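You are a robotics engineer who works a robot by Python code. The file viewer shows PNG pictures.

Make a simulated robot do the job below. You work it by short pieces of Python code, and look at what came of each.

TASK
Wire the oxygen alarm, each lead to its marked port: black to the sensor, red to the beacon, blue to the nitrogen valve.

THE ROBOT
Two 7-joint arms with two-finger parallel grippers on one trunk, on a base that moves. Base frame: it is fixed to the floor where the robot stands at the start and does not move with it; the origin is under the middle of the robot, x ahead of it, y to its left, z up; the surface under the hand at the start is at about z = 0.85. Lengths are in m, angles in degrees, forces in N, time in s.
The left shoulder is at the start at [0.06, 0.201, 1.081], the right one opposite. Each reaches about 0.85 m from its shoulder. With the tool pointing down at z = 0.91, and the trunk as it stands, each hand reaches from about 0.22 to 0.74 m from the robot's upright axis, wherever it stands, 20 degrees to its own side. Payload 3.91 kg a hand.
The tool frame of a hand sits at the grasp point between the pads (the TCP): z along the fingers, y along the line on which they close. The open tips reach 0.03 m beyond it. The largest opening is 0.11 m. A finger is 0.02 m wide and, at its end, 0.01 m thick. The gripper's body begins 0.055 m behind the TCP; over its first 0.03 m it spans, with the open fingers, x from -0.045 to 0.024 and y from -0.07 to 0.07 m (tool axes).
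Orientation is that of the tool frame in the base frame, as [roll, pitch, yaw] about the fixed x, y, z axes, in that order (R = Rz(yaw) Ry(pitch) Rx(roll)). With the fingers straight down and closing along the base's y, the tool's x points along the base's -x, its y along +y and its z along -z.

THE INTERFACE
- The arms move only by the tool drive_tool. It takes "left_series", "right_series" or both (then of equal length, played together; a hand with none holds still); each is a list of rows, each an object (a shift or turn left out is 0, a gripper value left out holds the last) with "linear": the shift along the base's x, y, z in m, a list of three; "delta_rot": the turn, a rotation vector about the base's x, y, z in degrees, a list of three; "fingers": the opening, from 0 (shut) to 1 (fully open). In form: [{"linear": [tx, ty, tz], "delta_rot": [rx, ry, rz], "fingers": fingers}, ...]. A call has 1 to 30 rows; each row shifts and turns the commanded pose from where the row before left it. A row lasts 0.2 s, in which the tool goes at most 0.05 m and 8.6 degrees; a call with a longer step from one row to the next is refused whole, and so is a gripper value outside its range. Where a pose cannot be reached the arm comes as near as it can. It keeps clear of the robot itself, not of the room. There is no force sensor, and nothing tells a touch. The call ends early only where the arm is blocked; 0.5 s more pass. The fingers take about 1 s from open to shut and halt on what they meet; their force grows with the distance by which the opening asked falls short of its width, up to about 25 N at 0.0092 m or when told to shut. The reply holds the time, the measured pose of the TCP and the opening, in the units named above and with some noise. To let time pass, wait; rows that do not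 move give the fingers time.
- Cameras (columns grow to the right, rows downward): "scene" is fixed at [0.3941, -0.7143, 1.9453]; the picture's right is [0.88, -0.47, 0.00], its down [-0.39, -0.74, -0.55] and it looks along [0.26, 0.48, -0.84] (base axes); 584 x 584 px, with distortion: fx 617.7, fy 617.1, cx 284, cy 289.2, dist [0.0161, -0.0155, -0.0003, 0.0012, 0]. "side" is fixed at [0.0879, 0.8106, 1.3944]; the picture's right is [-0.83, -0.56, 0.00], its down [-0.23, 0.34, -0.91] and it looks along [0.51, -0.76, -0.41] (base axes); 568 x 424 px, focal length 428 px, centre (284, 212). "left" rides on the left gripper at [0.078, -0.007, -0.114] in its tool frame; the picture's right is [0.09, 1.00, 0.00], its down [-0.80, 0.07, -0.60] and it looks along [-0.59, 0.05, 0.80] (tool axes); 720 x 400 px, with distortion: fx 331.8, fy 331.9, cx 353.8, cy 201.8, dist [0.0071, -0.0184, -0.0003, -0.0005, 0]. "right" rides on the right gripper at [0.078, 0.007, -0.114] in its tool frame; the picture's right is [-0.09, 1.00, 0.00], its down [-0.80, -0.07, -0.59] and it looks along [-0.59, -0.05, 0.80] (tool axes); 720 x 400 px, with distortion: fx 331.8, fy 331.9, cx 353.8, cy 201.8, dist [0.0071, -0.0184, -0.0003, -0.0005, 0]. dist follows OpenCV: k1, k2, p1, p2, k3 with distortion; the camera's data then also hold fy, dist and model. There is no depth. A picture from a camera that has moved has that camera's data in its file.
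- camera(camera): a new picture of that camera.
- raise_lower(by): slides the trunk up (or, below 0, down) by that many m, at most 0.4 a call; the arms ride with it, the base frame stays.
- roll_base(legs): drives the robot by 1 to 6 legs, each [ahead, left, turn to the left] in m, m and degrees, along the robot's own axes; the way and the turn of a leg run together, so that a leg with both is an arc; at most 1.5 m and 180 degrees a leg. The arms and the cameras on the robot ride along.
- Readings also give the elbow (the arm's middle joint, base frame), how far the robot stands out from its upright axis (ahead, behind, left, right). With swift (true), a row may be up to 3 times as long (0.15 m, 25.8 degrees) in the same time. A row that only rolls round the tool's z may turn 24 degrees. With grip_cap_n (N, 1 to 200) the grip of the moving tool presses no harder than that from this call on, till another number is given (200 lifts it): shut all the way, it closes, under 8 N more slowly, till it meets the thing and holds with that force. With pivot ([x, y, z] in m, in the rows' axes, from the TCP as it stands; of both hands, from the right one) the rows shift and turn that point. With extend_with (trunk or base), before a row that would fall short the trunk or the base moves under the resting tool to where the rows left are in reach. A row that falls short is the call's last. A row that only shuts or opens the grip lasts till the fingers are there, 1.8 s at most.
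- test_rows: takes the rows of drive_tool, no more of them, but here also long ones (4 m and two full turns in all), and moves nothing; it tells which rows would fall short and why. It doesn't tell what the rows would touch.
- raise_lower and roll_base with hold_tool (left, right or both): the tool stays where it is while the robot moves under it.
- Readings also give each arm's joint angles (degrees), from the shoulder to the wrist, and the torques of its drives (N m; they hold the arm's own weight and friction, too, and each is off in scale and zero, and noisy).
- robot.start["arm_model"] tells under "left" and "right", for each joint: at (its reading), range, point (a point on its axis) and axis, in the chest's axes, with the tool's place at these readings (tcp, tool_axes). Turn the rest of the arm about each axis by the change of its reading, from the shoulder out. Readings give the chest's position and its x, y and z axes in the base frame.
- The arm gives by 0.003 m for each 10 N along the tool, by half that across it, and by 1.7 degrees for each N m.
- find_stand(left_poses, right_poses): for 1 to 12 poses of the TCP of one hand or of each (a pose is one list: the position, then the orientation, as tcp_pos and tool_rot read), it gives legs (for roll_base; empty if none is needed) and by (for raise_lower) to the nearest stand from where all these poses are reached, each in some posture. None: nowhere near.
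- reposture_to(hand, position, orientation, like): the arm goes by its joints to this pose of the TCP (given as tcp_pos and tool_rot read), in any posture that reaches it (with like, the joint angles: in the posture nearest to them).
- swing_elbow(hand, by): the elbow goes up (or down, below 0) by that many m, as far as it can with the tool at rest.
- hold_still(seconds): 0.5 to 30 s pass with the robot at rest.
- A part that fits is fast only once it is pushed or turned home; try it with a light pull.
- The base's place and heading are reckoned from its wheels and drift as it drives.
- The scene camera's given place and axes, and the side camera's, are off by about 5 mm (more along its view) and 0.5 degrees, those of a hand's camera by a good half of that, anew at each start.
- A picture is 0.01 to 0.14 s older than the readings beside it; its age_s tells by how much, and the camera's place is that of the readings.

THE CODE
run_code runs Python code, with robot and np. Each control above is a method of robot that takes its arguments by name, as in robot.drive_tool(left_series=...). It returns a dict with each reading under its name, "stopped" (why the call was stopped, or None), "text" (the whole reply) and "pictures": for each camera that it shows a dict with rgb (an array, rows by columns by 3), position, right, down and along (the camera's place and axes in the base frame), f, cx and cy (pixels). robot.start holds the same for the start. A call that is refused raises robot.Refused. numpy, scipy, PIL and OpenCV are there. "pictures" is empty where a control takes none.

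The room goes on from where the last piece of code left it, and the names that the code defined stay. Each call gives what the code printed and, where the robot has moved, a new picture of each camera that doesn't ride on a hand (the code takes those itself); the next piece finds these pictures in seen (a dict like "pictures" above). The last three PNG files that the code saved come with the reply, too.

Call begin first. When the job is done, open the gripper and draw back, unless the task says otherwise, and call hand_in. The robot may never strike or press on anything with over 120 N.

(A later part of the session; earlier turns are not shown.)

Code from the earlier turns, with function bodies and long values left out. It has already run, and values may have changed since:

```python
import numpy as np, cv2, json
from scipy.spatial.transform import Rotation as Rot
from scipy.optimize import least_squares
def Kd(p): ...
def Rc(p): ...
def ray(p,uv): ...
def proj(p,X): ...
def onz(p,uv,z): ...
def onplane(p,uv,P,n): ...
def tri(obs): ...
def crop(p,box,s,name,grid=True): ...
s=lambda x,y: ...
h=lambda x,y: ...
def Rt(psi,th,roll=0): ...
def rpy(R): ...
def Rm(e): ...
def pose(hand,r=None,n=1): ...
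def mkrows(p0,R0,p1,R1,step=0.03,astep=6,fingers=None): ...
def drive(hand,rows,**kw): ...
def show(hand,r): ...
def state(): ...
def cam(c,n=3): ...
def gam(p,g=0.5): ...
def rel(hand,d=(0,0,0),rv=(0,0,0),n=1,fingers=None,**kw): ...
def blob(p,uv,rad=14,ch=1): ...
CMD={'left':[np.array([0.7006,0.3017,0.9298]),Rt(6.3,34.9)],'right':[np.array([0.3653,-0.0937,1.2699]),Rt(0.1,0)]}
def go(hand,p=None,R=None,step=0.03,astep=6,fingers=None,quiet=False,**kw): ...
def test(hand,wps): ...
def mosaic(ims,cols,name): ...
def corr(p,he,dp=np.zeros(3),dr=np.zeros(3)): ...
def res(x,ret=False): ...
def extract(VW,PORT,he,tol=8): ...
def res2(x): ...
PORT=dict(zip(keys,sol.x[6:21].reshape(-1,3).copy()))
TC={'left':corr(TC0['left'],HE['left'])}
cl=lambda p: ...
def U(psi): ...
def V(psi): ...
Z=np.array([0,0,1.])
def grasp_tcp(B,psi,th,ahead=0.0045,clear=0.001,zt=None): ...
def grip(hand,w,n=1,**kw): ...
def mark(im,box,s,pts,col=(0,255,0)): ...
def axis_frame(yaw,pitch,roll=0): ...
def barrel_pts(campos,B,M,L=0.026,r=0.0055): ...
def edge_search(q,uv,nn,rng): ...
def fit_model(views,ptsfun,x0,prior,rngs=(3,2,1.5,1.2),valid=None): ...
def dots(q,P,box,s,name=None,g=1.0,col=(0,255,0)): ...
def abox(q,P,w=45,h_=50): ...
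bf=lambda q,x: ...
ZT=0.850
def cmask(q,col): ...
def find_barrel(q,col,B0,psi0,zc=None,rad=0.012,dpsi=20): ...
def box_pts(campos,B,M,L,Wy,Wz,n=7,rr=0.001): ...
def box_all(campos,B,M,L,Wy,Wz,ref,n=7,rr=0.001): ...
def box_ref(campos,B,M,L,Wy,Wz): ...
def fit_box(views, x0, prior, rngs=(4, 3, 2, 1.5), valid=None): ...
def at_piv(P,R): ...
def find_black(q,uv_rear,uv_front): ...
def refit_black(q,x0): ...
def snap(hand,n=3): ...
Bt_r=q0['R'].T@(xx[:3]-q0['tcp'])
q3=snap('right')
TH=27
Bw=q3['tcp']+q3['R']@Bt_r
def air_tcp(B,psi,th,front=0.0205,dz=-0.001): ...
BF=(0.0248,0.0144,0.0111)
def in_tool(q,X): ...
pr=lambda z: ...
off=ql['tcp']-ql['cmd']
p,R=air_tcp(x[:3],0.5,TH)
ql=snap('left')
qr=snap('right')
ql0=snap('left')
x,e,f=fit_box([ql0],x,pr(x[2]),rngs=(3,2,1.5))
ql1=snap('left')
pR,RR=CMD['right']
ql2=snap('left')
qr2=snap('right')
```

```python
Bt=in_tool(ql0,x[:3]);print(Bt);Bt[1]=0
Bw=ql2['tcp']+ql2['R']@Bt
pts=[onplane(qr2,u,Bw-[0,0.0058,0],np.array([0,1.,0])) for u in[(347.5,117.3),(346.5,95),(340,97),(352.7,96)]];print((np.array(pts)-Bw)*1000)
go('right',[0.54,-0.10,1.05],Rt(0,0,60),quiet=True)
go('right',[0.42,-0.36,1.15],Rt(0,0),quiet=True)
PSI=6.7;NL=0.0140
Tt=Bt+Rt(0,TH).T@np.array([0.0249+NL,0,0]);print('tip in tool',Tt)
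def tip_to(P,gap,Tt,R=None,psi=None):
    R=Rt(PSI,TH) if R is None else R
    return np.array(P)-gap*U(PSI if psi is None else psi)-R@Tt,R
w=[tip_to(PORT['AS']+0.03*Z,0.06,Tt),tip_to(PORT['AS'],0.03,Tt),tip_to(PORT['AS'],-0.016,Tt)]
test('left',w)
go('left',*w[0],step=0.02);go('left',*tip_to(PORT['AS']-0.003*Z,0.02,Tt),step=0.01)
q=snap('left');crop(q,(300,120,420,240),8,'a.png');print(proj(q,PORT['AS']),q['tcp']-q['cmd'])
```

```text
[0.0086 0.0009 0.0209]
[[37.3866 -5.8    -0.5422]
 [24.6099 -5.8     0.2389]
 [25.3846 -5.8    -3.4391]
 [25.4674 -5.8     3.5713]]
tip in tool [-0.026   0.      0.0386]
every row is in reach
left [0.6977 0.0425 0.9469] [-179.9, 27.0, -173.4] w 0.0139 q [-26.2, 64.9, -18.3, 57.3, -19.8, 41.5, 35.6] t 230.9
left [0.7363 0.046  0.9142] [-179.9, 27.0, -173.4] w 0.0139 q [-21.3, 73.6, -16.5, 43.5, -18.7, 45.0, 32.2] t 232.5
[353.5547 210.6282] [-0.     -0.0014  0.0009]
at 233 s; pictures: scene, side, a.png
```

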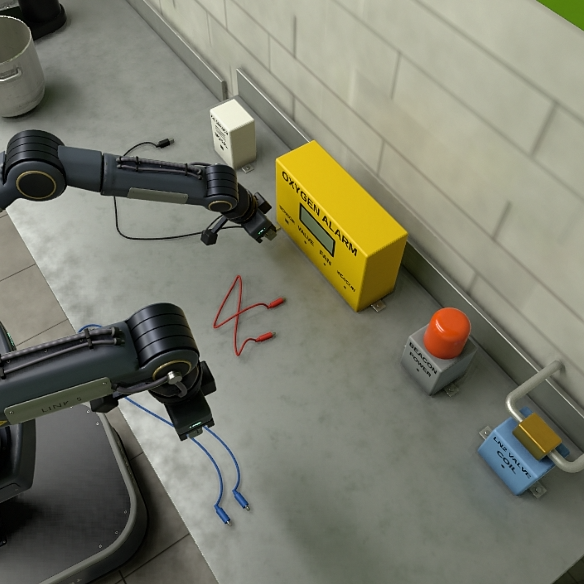

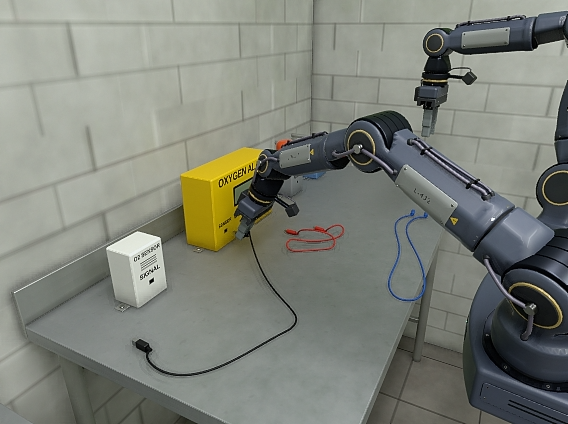

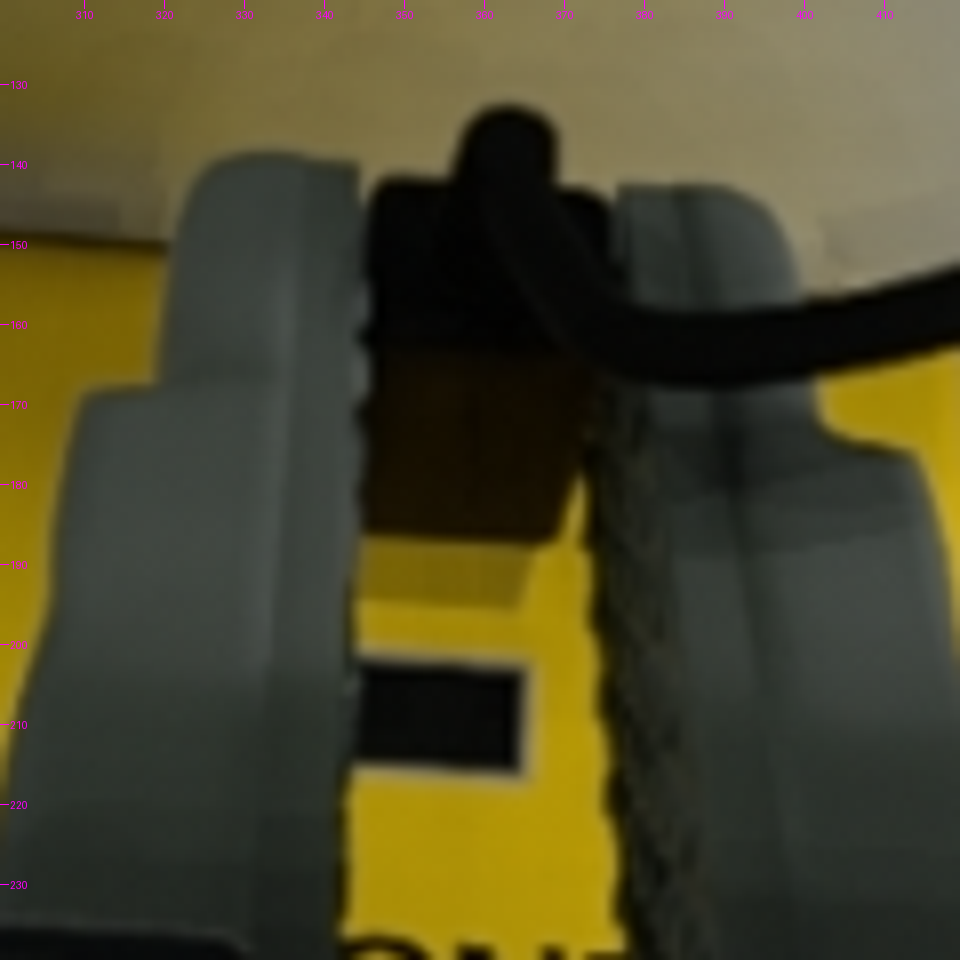

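```python
def rect_pts(P,psi,W,H,sides=(0,1,2,3),n=7,ext=0.7):
    v=V(psi);o=[];T=[]
    for s_ in sides:
        for t in np.linspace(-ext,ext,n):
            if s_==0:o.append(P+v*W/2+Z*t*H/2);T.append(Z)
            if s_==1:o.append(P-v*W/2+Z*t*H/2);T.append(Z)
            if s_==2:o.append(P+Z*H/2+v*t*W/2);T.append(v)
            if s_==3:o.append(P-Z*H/2+v*t*W/2);T.append(v)
    return np.array(o),np.array(T)
c0=CMD['left'][0].copy();vs=[]
for d in(-0.0025*V(PSI),-0.035*V(PSI),0.035*V(PSI)):
    go('left',c0+d,step=0.015,quiet=True);vs.append(snap('left'))
go('left',c0,step=0.015,quiet=True)
rf=lambda q,x:rect_pts(x[:3],PSI,x[3],x[4])
bs=[blob(q,proj(q,PORT['AS']),16,0) for q in vs[1:]];P0,e=tri([(q,b[:2]) for q,b in zip(vs[1:],bs)]);print(P0,e)
for q in vs:
    xp,e=fit_model([q],rf,np.r_[P0,0.0127,0.009],[(P0[0],1e-5),None,None,None,None],rngs=(2.5,1.5,1));print(xp*1000,e)
xp,e=fit_model(vs,rf,np.r_[P0,0.0127,0.009],[None]*5,rngs=(2.5,1.5,1));print(xp*1000,e)
mosaic([dots(q,rf(q,xp)[0],abox(q,P0,25,25),10,None,0.7) for q in vs],3,'a.png')
```

```text
[0.7979 0.0523 0.9013] [7.98, 7.98]
[  797.8956   -55.9938   999.7283 -1711.5637   193.3601] 0.0
[ 797.8956   53.7583 1093.6439   10.9282  -14.2074] 0.0
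[ 797.8956 -247.1259 1054.2825   -0.5284  182.0929] 0.0
[ 793.8483   51.955  1171.7438   12.031   545.3183] 0.0
at 239 s; pictures: scene, side, a.png
```

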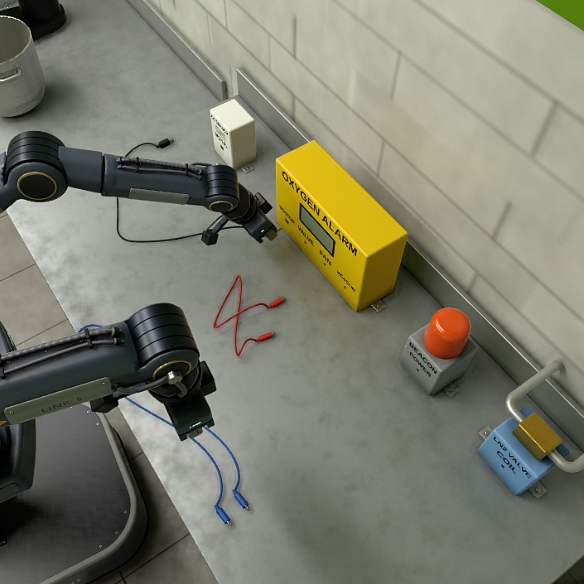

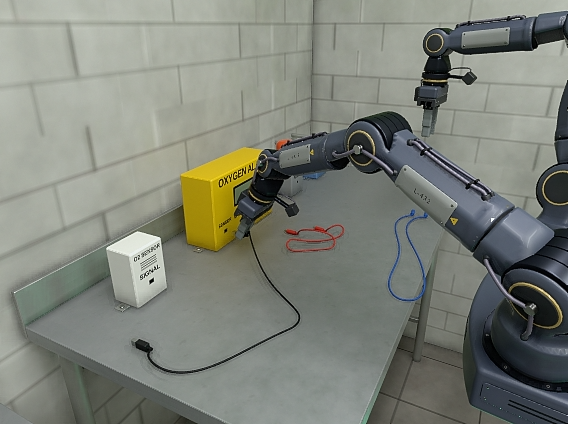

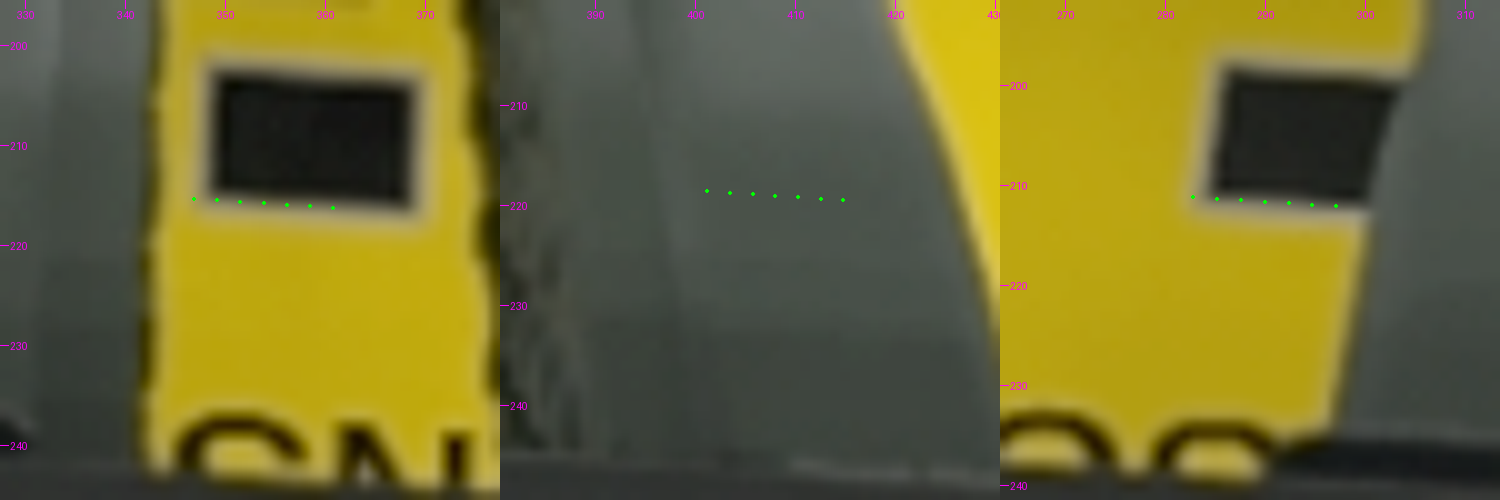

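```python
def alarm_fit(q,use,P0=None,extra=None):
    """returns position of the SENSOR port and face yaw, from round ports (70 mm pitch)"""
    idx={'AS':0,'AV':1,'AF':2,'AB':3};P0=PORT['AS'] if P0 is None else P0;ob=[]
    for k in use:
        e=proj(q,P0-0.07*idx[k]*V(PSI));b=blob(q,e,11,0)
        if b is not None and np.linalg.norm(b[:2]-e)<7:ob.append((idx[k],b[:2]))
        else:print('miss',k)
    if extra:ob+=extra
    f=lambda x:np.r_[np.concatenate([(proj(q,x[:3]-0.07*i*V(x[3])-0.07*i*np.radians(x[4])*Z)-b)/0.1 for i,b in ob]),(x[3]-PSI)/0.15,x[4]/0.15]
    so=least_squares(f,np.r_[P0,PSI,0],x_scale=[.001,.001,.001,.1,.1]);return so.x,np.abs(so.fun).max()*0.1
q=vs[0]
xp,e=fit_model([q],rf,np.r_[onplane(q,(359,209.5),PORT['AS'],U(PSI)),0.0127,0.009],[(PORT['AS'][0],1e-5),None,None,(0.0127,.002),(0.009,.002)],rngs=(2.5,1.5,1));print(xp*1000,e)
print(alarm_fit(q,['AV','AF','AB'],extra=[(0,proj(q,xp[:3]))]))
print(alarm_fit(vs[1],['AF','AB']),alarm_fit(vs[2],['AV','AF']))
# nose in the tool frame
qt=dict(TC['left'],rgb=vs[0]['rgb']);Mt=Rt(0,TH).T
def nose_pts(B,M,NL=0.0108):
    P=[];T=[]
    for t in np.linspace(-.0035,.0045,7):P.append([0.0249+NL,t,0.004]);T.append([0,1,0])
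    for t in np.linspace(.005,.0095,5):P.append([0.0249+t,0.00585,0.004]);T.append([1,0,0])
    return B+np.array(P)@M.T,np.array(T)@M.T
ref=[(1,0,2,1,1),(1,0,2,-1,-1),(0,1,2,1,1)]
def held_pts(q,x):
    M=Mt@axis_frame(*x[3:6]);a=box_all(q['position'],x[:3],M,0.0249,0.0142,0.0111,ref);b=nose_pts(x[:3],M,x[6])
    return np.r_[a[0],b[0]],np.r_[a[1],b[1]]
xh,e=fit_model([qt],held_pts,np.r_[Bt,0,0,0,0.0108],[(Bt[0],.001),(0,.001),(Bt[2],.001),(0,.5),(0,.5),(0,.5),(0.0108,.001)],rngs=(2.5,1.5,1));print(xh,e)
dots(qt,held_pts(qt,xh)[0],(330,130,390,225),11,'a.png',0.5);crop(vs[0],(0,0,720,300),2,'b.png');
```

```text
[796.006   55.2691 893.407   12.7986   8.9242] 0.08558376024081807
miss AB
(array([0.7958, 0.0552, 0.8935, 6.6505, 0.0823]), np.float64(0.05489506980848007))
(array([0.7966, 0.0552, 0.8945, 6.6791, 0.0443]), np.float64(0.029526558292825075)) (array([0.7951, 0.0548, 0.894 , 6.6713, 0.0603]), np.float64(0.040176099815128284))
[ 0.009   0.0002  0.021  -0.1454 -0.0281 -0.1704  0.0112] 0.08461585512173966
at 239 s; pictures: a.png, b.png
```

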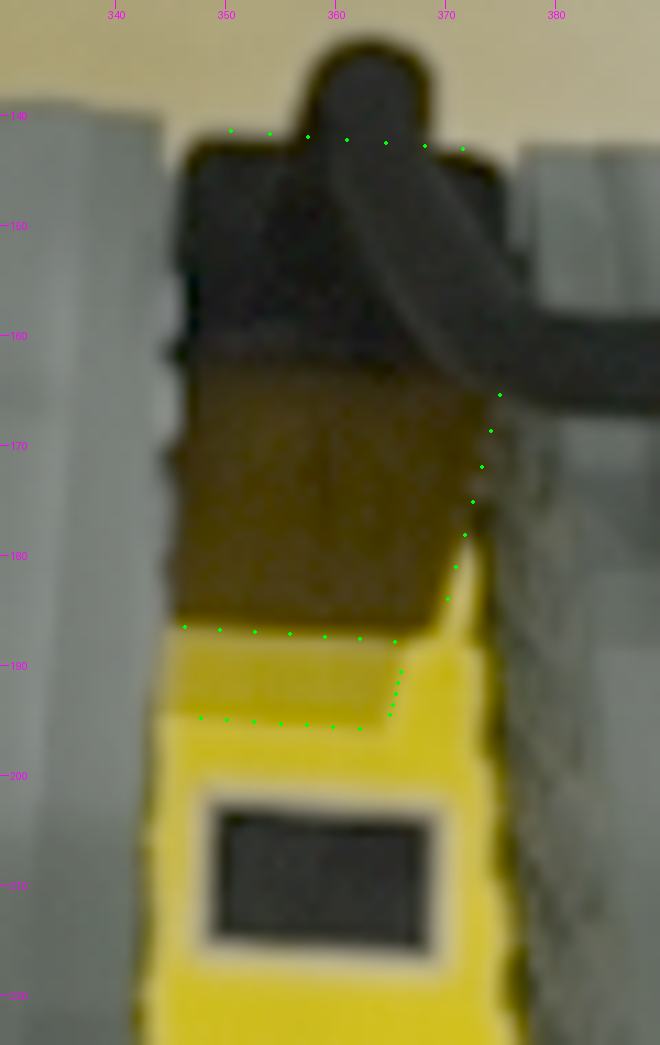

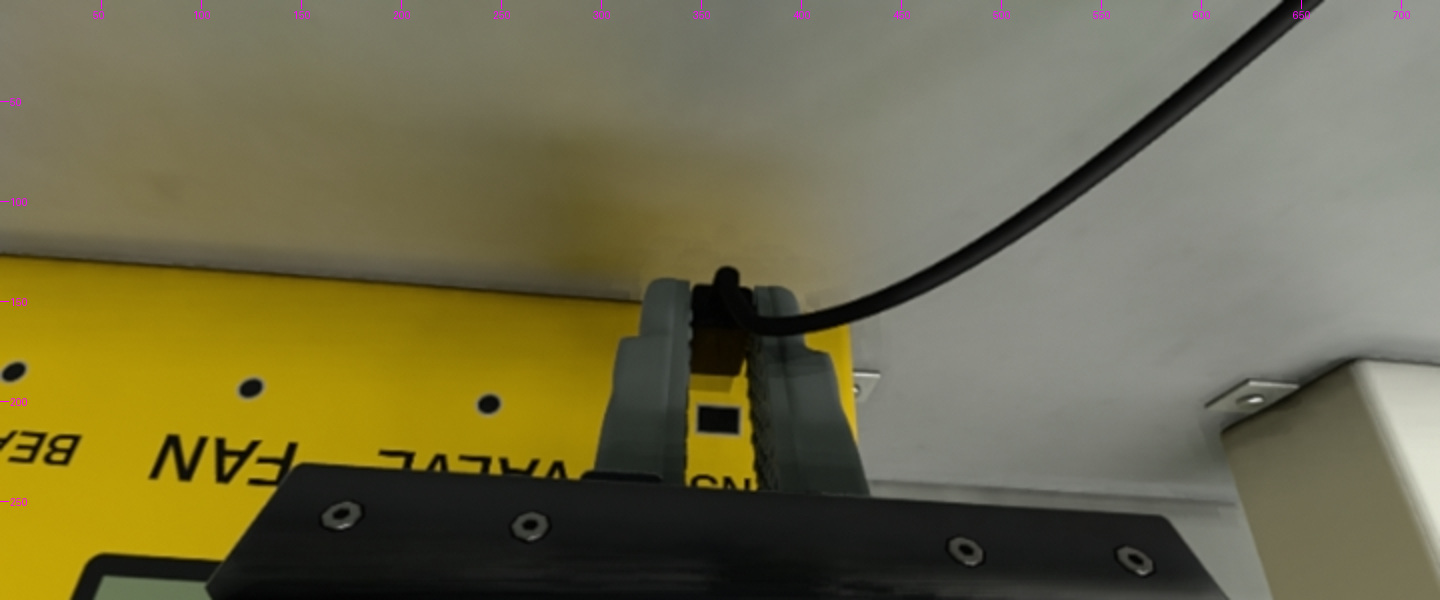

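```python
AM=robot.start['arm_model']
def jac(hand,r,pt_tool):
    m=AM[hand];dq=np.radians(np.array(r[hand+'_joint angles'])-m['at']);Rr=np.eye(3);t=np.zeros(3);ax=[];pt=[]
    for i in range(7):
        a=Rr@np.array(m['axis'][i]);p=Rr@np.array(m['point'][i])+t;ax.append(a);pt.append(p)
        Q=Rot.from_rotvec(a/np.linalg.norm(a)*dq[i]).as_matrix();Rr=Q@Rr;t=Q@(t-p)+p
    X=Rr@np.array(m['tcp'])+t+Rr@np.array(m['tool_axes']).T@pt_tool
    return np.array([np.cross(a,X-p) for a,p in zip(ax,pt)])@np.array(r['chest axes'])
def force(hand,r,tau0,pt_tool):
    """force that the hand exerts, along U,V,Z"""
    J=jac(hand,r,pt_tool);w=1/np.array([.5,.5,.4,.35,.06,.06,.05]);d=np.array(r[hand+'_joint torques'])-tau0
    Fw=np.linalg.lstsq(J*w[:,None],d*w,rcond=None)[0];return uvz(Fw)
def uvz(d): return np.array([np.dot(d,U(PSI)),np.dot(d,V(PSI)),d[2]])
def xyz(e): return e[0]*U(PSI)+e[1]*V(PSI)+e[2]*Z
_snap2=snap
def _snap(hand,n=3):
    r=state(); p=cam(hand,n); p['tcp'],p['R']=pose(hand,r); p['w']=r[hand+'_grip_width'];p['r']=r; return p
q=vs[0];xa,_=alarm_fit(q,['AV','AF']);dAS=onplane(q,proj(q,xp[:3]),xa[:3],U(PSI))-xa[:3];print('dAS',dAS*1000)
Tt=xh[:3]+Mt@axis_frame(*xh[3:6])@np.array([0.0249+0.013,0,0])
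def portAS(q): return alarm_fit(q,['AV','AF'])[0][:3]+dAS
def err(q,portf): return uvz(portf(q)-(q['tcp']+q['R']@Tt))
def nudge(e,hand='left',step=0.004): return go(hand,CMD[hand][0]+xyz(np.array(e,float)),step=step,quiet=True)
def servo(portf,gap,n=8,tol=0.00022,gain=0.7,hand='left',bias=(0,0)):
    for i in range(n):
        q=snap(hand,2);e=err(q,portf);print('  e',(e*1000).round(2))
        d=e-[gap,bias[0],bias[1]]
        if abs(d[0])<0.0008 and np.abs(d[1:]).max()<tol:break
        nudge(d*(1 if np.linalg.norm(d)>0.003 else gain),hand)
    return q
servo(portAS,0.008,n=2)
q=servo(portAS,0.003)
print(rpy(q['R']),q['r']['left_joint torques'])
crop(gam(q,.6),(330,160,390,225),14,'a.png');
```

```text
dAS [ 0.0025 -0.0209  0.1081]
  e [20.49  2.85  1.47]
  e [ 8.62 -0.06  0.5 ]
  e [ 7.78 -0.45  0.52]
  e [ 3.95 -1.23  0.16]
  e [2.71 0.1  0.34]
  e [3.87 0.85 0.44]
  e [ 3.02 -0.52 -0.56]
  e [2.63 0.46 0.6 ]
  e [2.58 0.45 0.52]
  e [ 2.37  0.79 -0.7 ]
[-179.9707   27.0081 -173.4292] [-6.77, -20.97, 0.65, -6.58, -0.23, -0.41, 0.03]
at 249 s; pictures: scene, side, a.png
```

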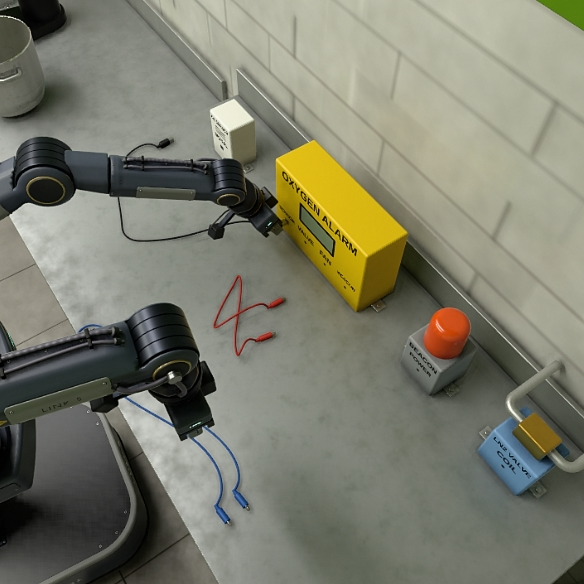

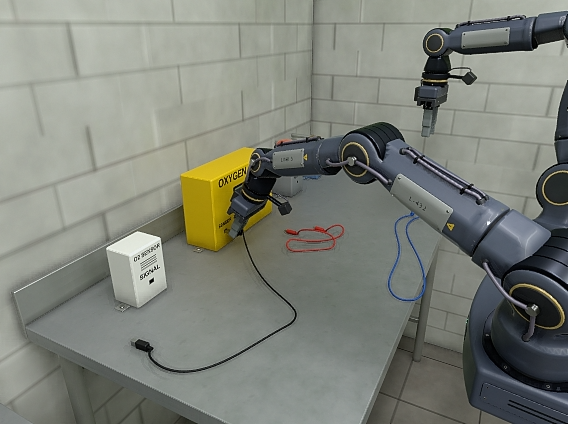

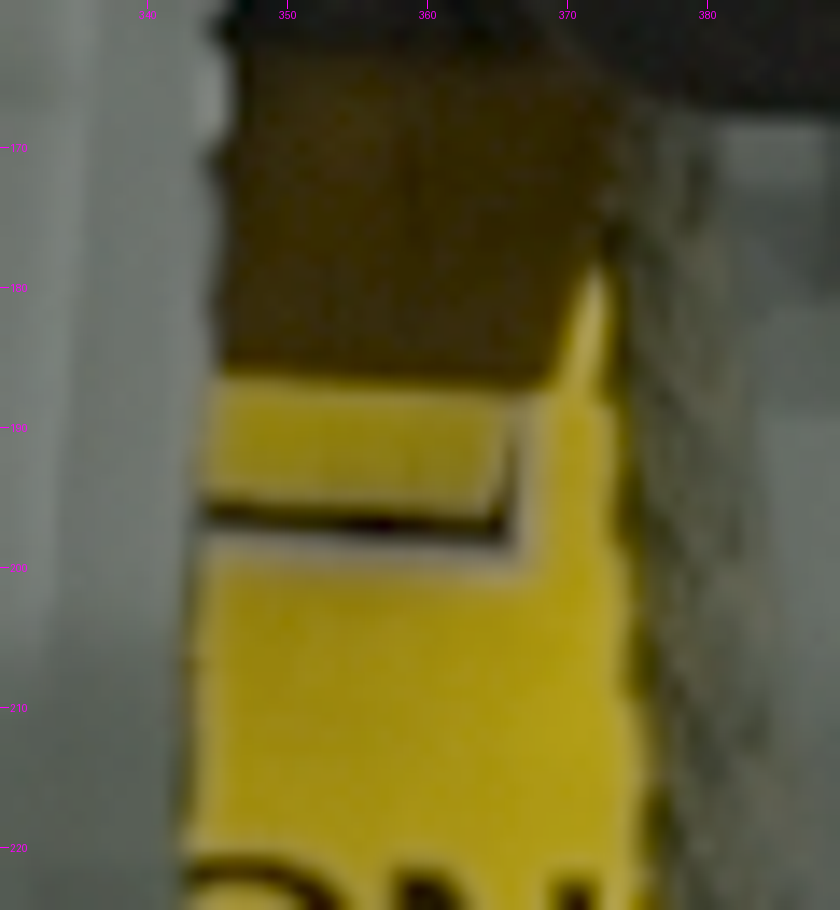

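```python
def aim(portf,hand='left',n=3,back=0.009,near=0.003,c=None):
    """command at which the tip would be at the port centre, averaged over straight approaches"""
    cs=[]
    if c is None:
        q=snap(hand,2);c=uvz(CMD[hand][0])+err(q,portf)
    for i in range(n):
        go(hand,xyz(c-[back,0,0]),step=0.004,quiet=True)
        go(hand,xyz(c-[near,0,0]),step=0.0015,quiet=True)
        q=snap(hand,2);e=err(q,portf);cs.append(uvz(CMD[hand][0])+e);c=np.mean(cs,0);print('  e',(e*1000).round(2),(cs[-1]*1000).round(2))
    return c,q
def push(c,depths,portf,tau0,hand='left',lagmax=0.003,step=0.001):
    for d in depths:
        r=go(hand,xyz(c+[d,0,0]),step=step,quiet=True);q=snap(hand,2);e=err(q,portf)
        Fo_=force(hand,q['r'],tau0,Tt)
        print('cmd %.1f'%(d*1000),'depth %.2f'%(-e[0]*1000),'lat',(e[1:]*1000).round(2),'F',Fo_.round(1),'rot',Rot.from_matrix(q['R']@q['cmdR'].T).as_rotvec(degrees=True).round(1))
        if r['stopped'] or d+e[0]>lagmax:break
    return q
c,q=aim(portAS,n=4)
tau0=np.mean([state()['left_joint torques'] for _ in range(2)],0)
q=push(c,[0.001,0.003],portAS,tau0)
crop(gam(q,.6),(330,130,390,225),11,'a.png');
```

```text
e [ 2.9  -0.21 -0.68] [757.19 -36.35 915.33]
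  e [ 2.86 -0.54  1.33] [757.05 -36.89 916.66]
  e [3.28 0.4  0.54] [757.4  -36.22 916.53]
  e [ 2.4   0.04 -0.01] [756.61 -36.45 916.16]
cmd 1.0 depth 1.79 lat [ 0.39 -0.4 ] F [1.5 0.5 0.3] rot [-0.   0.1 -0.2]
cmd 3.0 depth 2.81 lat [ 0.35 -0.34] F [ 3.   0.3 -1.2] rot [-0.1  0.  -0.2]
at 263 s; pictures: scene, side, a.png
```

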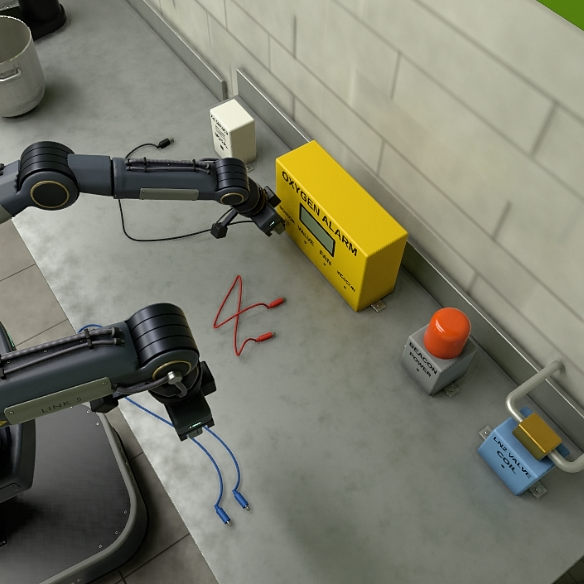

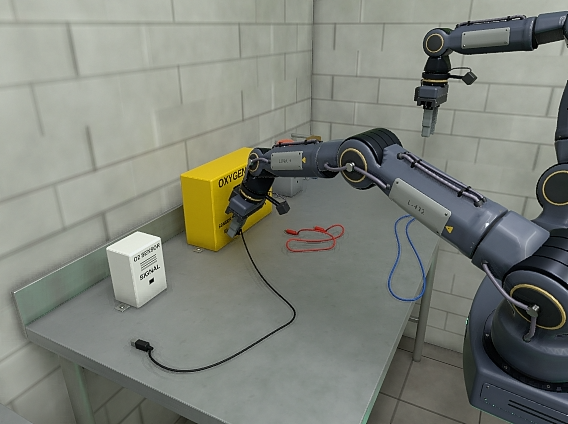

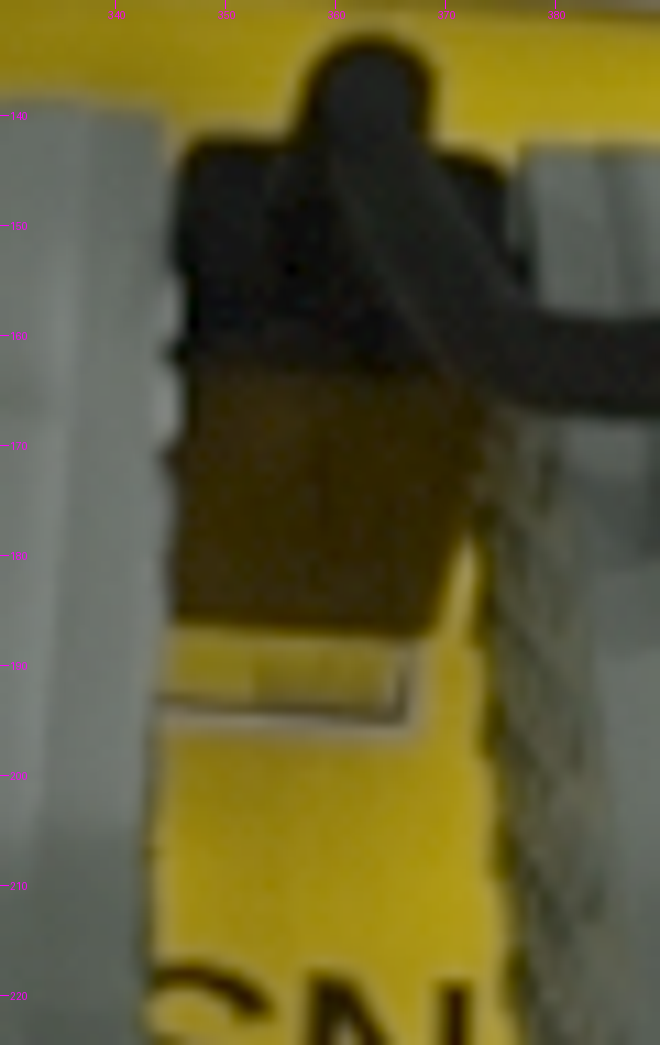

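```python
q=push(c,[0.005,0.007,0.009,0.011,0.013],portAS,tau0)
crop(gam(q,.6),(330,130,390,225),11,'a.png');
```

```text
cmd 5.0 depth 5.36 lat [ 0.4  -0.34] F [ 3.5 -0.6 -1.9] rot [-0.  -0.  -0.1]
cmd 7.0 depth 5.87 lat [ 0.35 -0.46] F [ 5.2 -0.8 -1.4] rot [ 0.   0.1 -0. ]
cmd 9.0 depth 6.23 lat [ 0.34 -0.44] F [ 5.8  0.3 -0.5] rot [-0.1  0.3 -0.1]
cmd 11.0 depth 7.28 lat [ 0.33 -0.35] F [ 8.6  0.3 -1.6] rot [-0.2  0.4 -0.1]
at 268 s; pictures: scene, side, a.png
```

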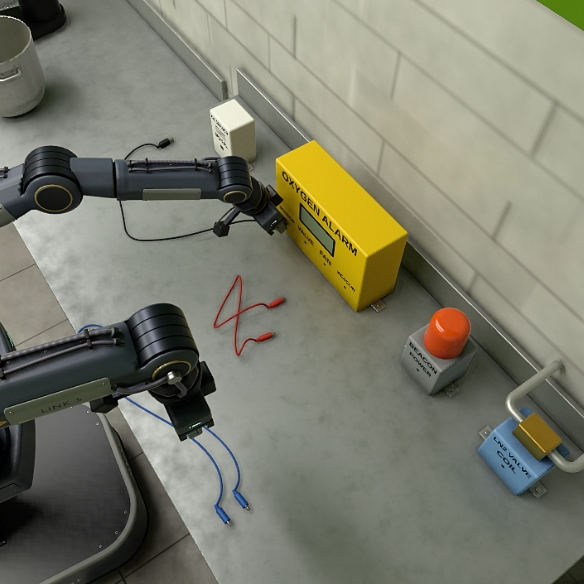

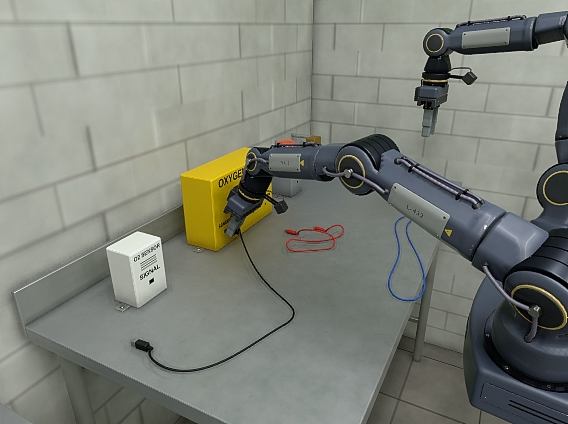

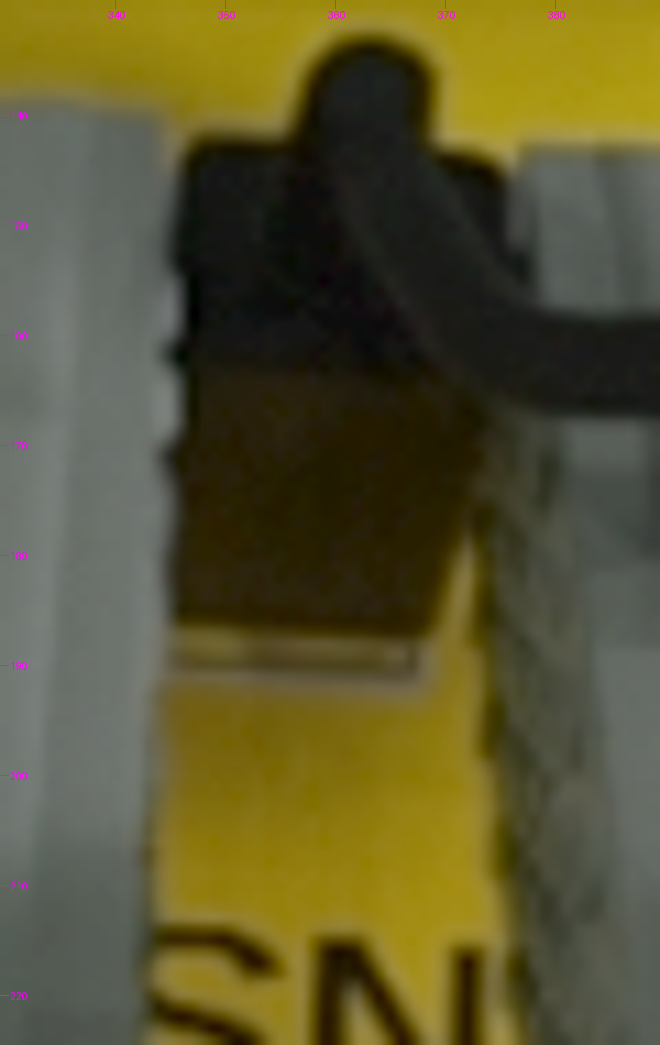

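```python
def push(c,depths,portf,tau0,hand='left',fmax=22,step=0.001,lagmax=0.011):
    for d in depths:
        r=go(hand,xyz(c+[d,0,0]),step=step,quiet=True);q=snap(hand,2);e=err(q,portf)
        Fo_=force(hand,q['r'],tau0,Tt)
        print('cmd %.1f'%(d*1000),'depth %.2f'%(-e[0]*1000),'lat',(e[1:]*1000).round(2),'F',Fo_.round(1),'rot',Rot.from_matrix(q['R']@q['cmdR'].T).as_rotvec(degrees=True).round(1))
        if r['stopped'] or abs(Fo_[0])>fmax or d+e[0]>lagmax:break
    return q
q=push(c,[0.013,0.015,0.017,0.019],portAS,tau0,fmax=19)
crop(gam(q,.6),(330,130,390,225),11,'a.png');
```

```text
cmd 13.0 depth 10.81 lat [ 0.42 -0.19] F [ 8.  -1.  -1.5] rot [-0.1  0.4 -0. ]
cmd 15.0 depth 12.12 lat [ 0.41 -0.11] F [11.5 -1.2 -2.2] rot [-0.1  0.5 -0.1]
cmd 17.0 depth 12.09 lat [ 0.42 -0.11] F [14.9 -2.5 -2.8] rot [-0.   0.6  0. ]
cmd 19.0 depth 12.26 lat [0.48 0.17] F [19.4 -1.5 -2.2] rot [-0.1  1.  -0. ]
at 273 s; pictures: scene, side, a.png
```

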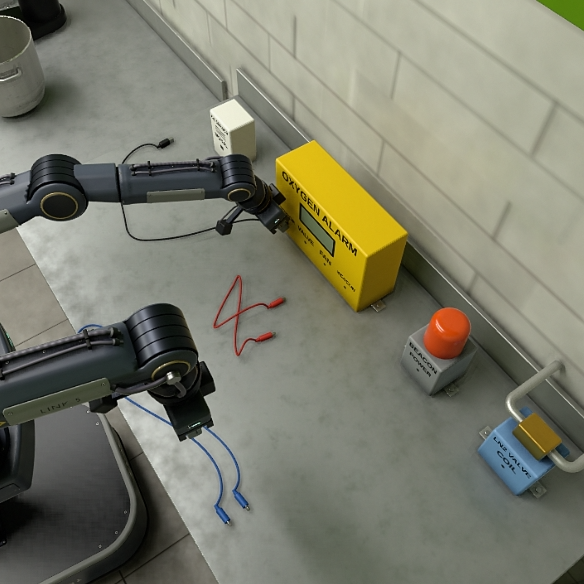

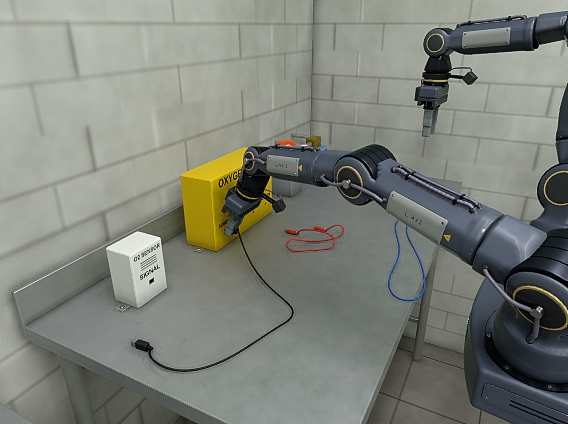

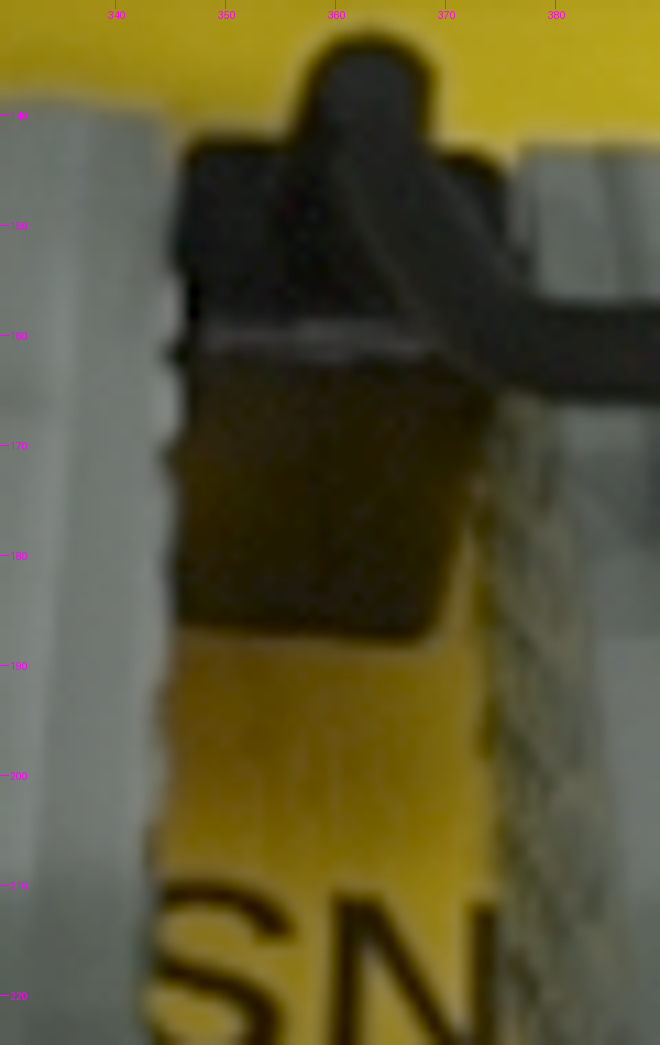

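```python
q=push(c,[0.015,0.012,0.0105,0.0095,0.0085],portAS,tau0,fmax=25 ,lagmax=0.02) if False else None
for d in [0.015,0.012,0.0105,0.0095,0.0085]:
    q=push(c,[d],portAS,tau0)
    if force('left',q['r'],tau0,Tt)[0]<-3.5:break
```

```text
cmd 15.0 depth 12.21 lat [0.46 0.11] F [10.1 -0.  -0.6] rot [-0.1  0.6 -0.2]
cmd 12.0 depth 12.32 lat [0.47 0.15] F [ 3.2  2.2 -1.1] rot [-0.3  0.  -0.3]
cmd 10.5 depth 11.83 lat [ 0.31 -0.2 ] F [-2.1  2.1 -0.8] rot [-0.1 -0.3 -0.1]
cmd 9.5 depth 11.85 lat [ 0.31 -0.19] F [-2.4  2.  -0.8] rot [-0.1 -0.3 -0.1]
cmd 8.5 depth 12.08 lat [ 0.39 -0.01] F [-3.   2.   0.3] rot [-0.2 -0.2 -0.2]
at 279 s; pictures: scene, side
```

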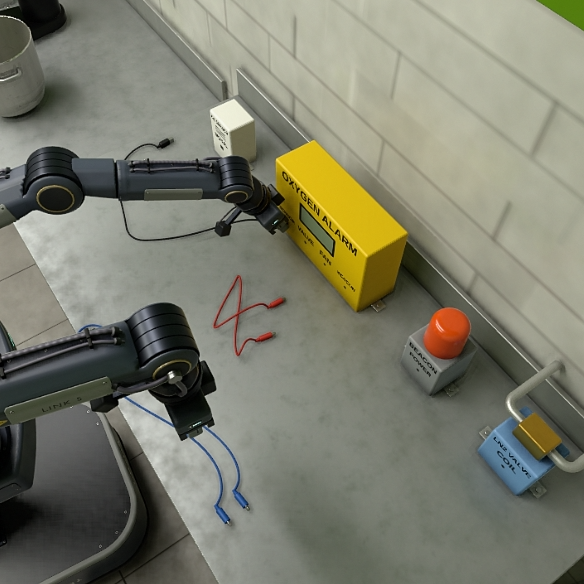

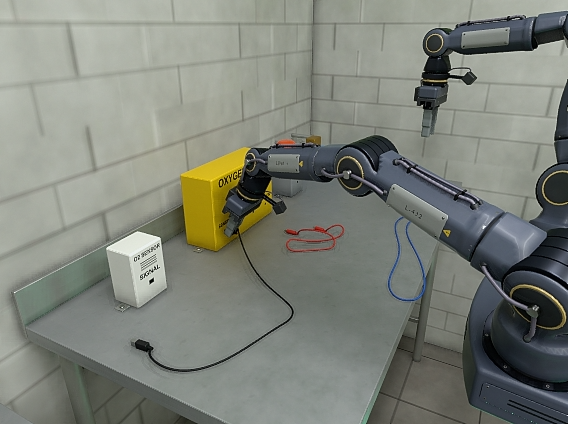

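```python
for d in [0.007,0.006]:
    q=push(c,[d],portAS,tau0)
    if force('left',q['r'],tau0,Tt)[0]<-6:break
q=push(c,[0.012,0.016,0.0125],portAS,tau0)
```

```text
cmd 7.0 depth 11.00 lat [ 0.09 -0.05] F [-8.3  2.2  1.9] rot [-0.1 -0.4 -0.3]
cmd 12.0 depth 10.97 lat [0.08 0.04] F [ 6.6  0.2 -2.6] rot [-0.1  0.2 -0.1]
cmd 16.0 depth 12.01 lat [0.21 0.03] F [10.9 -1.  -1.5] rot [ 0.   0.6 -0. ]
cmd 12.5 depth 11.99 lat [ 0.19 -0.03] F [ 4.7 -0.3 -0.3] rot [ 0.   0.4 -0.1]
at 285 s; pictures: scene, side
```

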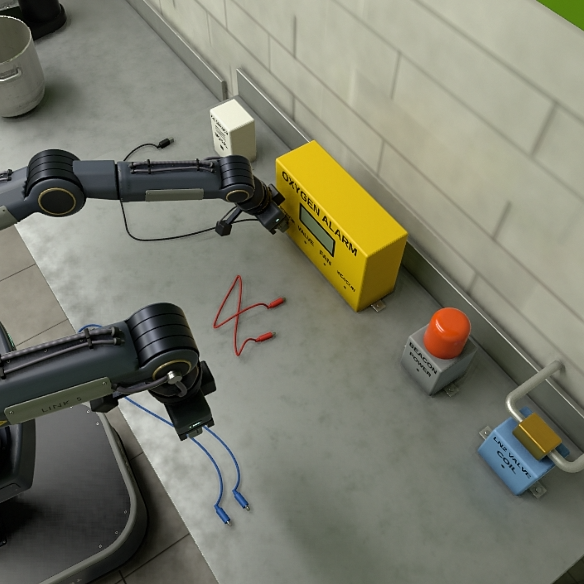

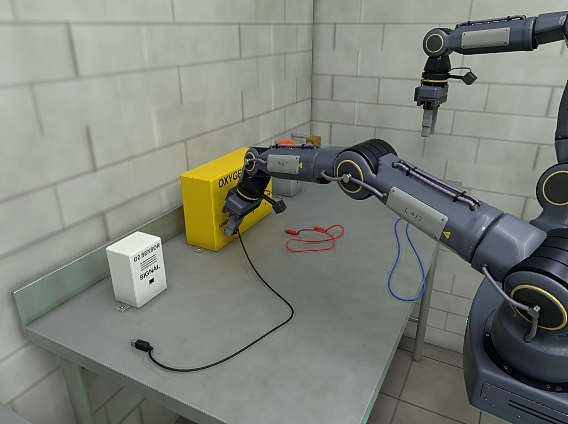

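```python
q=push(c,[0.018,0.0125],portAS,tau0)
grip('left',0.03)
p,R=CMD['left']
go('left',p+0.03*Z-0.006*U(PSI),step=0.006)
q=snap('left');crop(gam(q,.6),(300,80,420,200),8,'a.png')
go('left',p+0.08*Z-0.05*U(PSI),step=0.015)
go('left',[0.62,0.25,1.0],Rt(3,15),quiet=True)
go('left',[0.65,0.43,0.94],Rt(0,5))
q=snap('left');crop(gam(q,.7),(160,0,720,250),2,'b.png');
```

```text
cmd 18.0 depth 12.39 lat [0.33 0.29] F [17.1 -2.1 -1.9] rot [0.1 1.1 0.1]
cmd 12.5 depth 12.21 lat [0.26 0.08] F [ 3.3  1.7 -0.3] rot [-0.1  0.2 -0.1]
grip 0.0298 None
left [0.7648 0.0511 0.9477] [179.8, 27.2, -173.1] w 0.0298 q [-18.9, 78.1, -15.1, 27.1, -17.2, 55.8, 27.7] t 291.4
left [0.7201 0.0455 0.997 ] [179.8, 27.2, -173.1] w 0.0298 q [-25.1, 65.0, -17.0, 46.8, -18.5, 51.2, 31.8] t 293.3
left [0.6502 0.4306 0.9415] [-179.8, 5.1, -179.9] w 0.0298 q [16.2, 59.4, -8.2, 36.7, -10.2, 72.5, -18.3] t 298.0
at 299 s; pictures: scene, side, a.png, b.png
```

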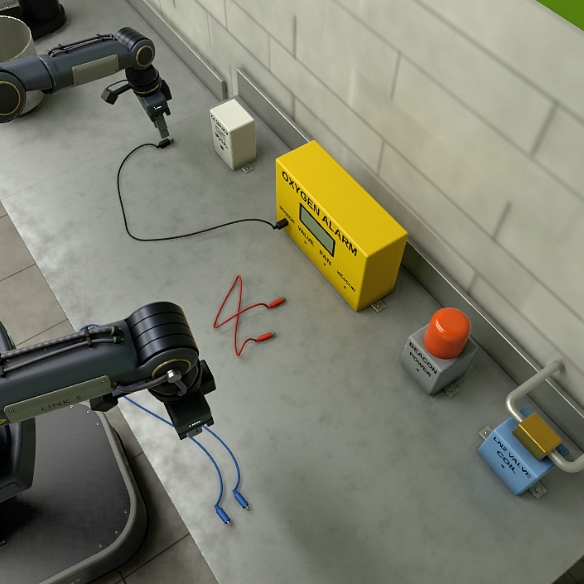

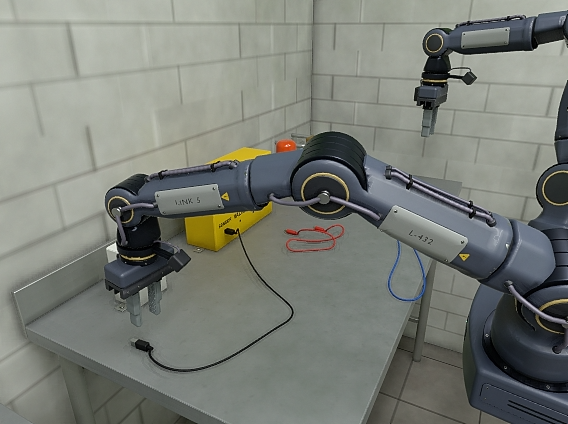

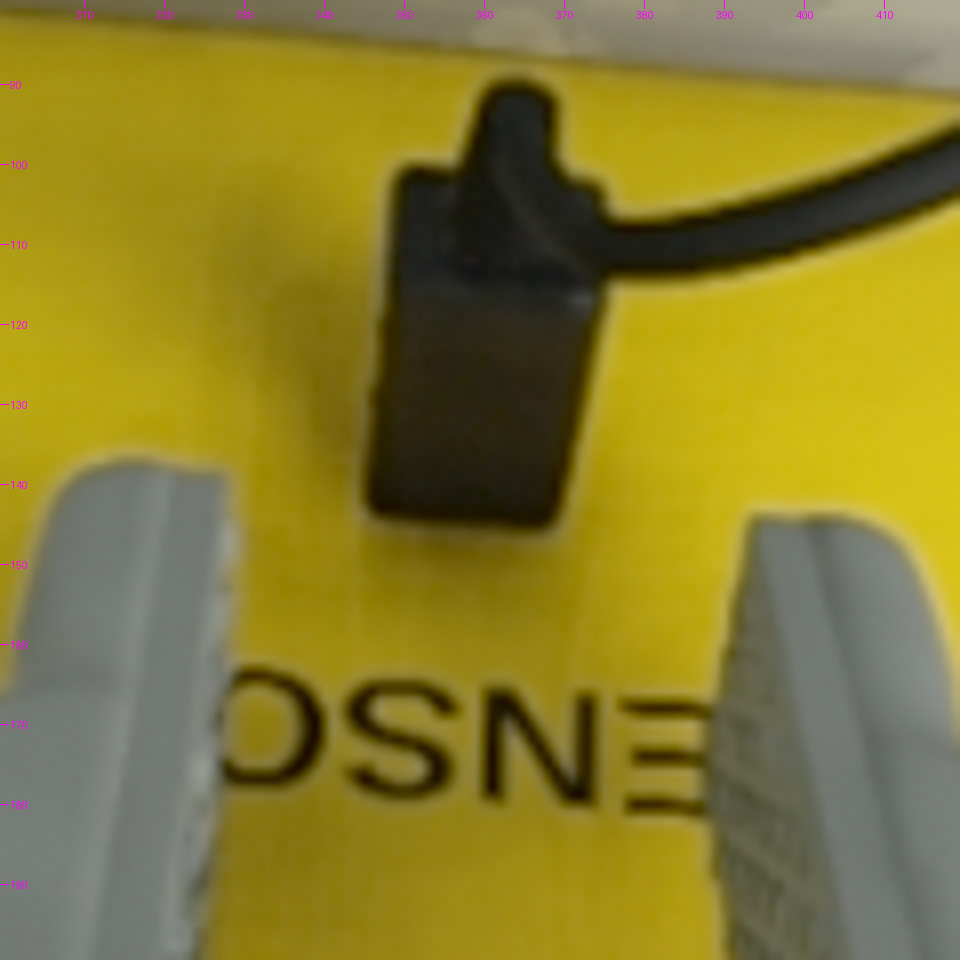

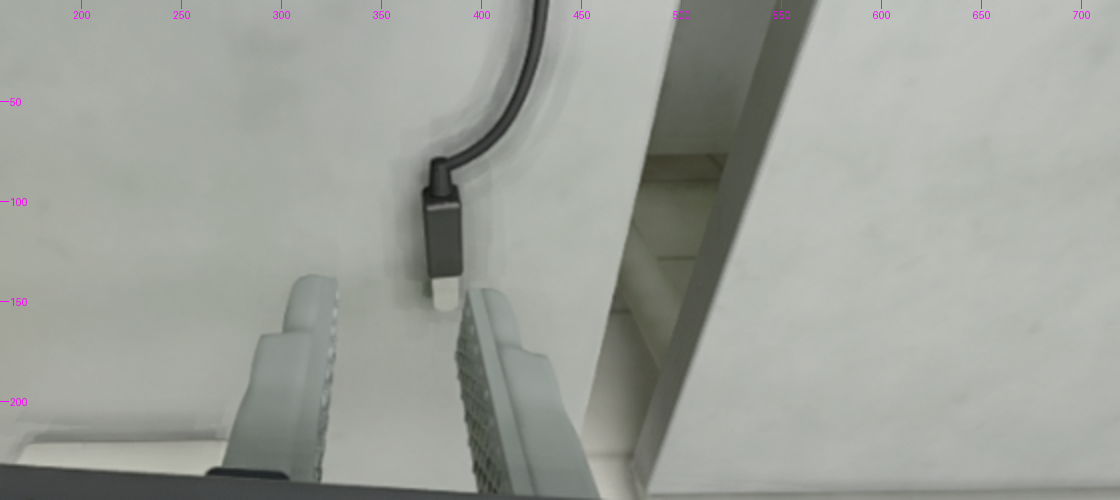

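```python
Sx=cam('scene');print(np.array([onz(Sx,u,0.853) for u in[(230,224),(200,232),(150,239),(128,230),(119,180),(135,150)]])+[-0.012,0.012,0])
x,f=find_black(q,(380.5,102),(382.5,137))
psi=x[3];off=q['tcp']-q['cmd'];print(off)
p=x[:3]+0.012*U(psi);p[2]=ZT+0.002+0.03
test('left',[(p-off+0.02*Z,Rt(psi,0)),(p-off,Rt(psi,0))])
go('left',p-off+0.02*Z,Rt(psi,0),quiet=True)
q=snap('left');x,f=refit_black(q,x);psi=x[3];off=q['tcp']-q['cmd'];print(off)
p=x[:3]+0.012*U(psi);p[2]=ZT+0.002+0.03
go('left',p-off,Rt(psi,0),step=0.006)
grip('left',0)
go('left',p-off+0.05*Z,step=0.012,quiet=True)
go('left',[0.58,0.32,0.94],Rt(0,0),step=0.02,quiet=True)
go('left',[0.50,0.20,0.93],Rt(-15,0),step=0.02)
q=snap('left');crop(gam(q,.7),(0,0,720,250),2,'a.png');
```

```text
[[0.6907 0.1381 0.853 ]
 [0.6214 0.1489 0.853 ]
 [0.515  0.183  0.853 ]
 [0.4807 0.2301 0.853 ]
 [0.5146 0.3837 0.853 ]
 [0.5836 0.4601 0.853 ]]
black [ 0.6434  0.4431  0.8572 11.1325] [0.025  0.0114 0.0143] 0.03
[0.0003 0.0009 0.0008]
every row is in reach
black [ 0.6437  0.4433  0.8572 10.9459] [0.0251 0.0111 0.0144] 0.09
[ 0.0012 -0.0009  0.0016]
left [0.6534 0.4452 0.8825] [-179.9, 0.0, -169.0] w 0.0298 q [19.2, 72.3, -9.9, 20.2, -9.2, 80.3, -9.7] t 301.9
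grip 0.0111 None
left [0.5005 0.1981 0.9309] [180.0, 0.0, 164.9] w 0.011 q [-9.1, 38.8, -8.6, 94.5, -19.5, 49.4, 0.3] t 308.9
at 309 s; pictures: scene, side, a.png
```

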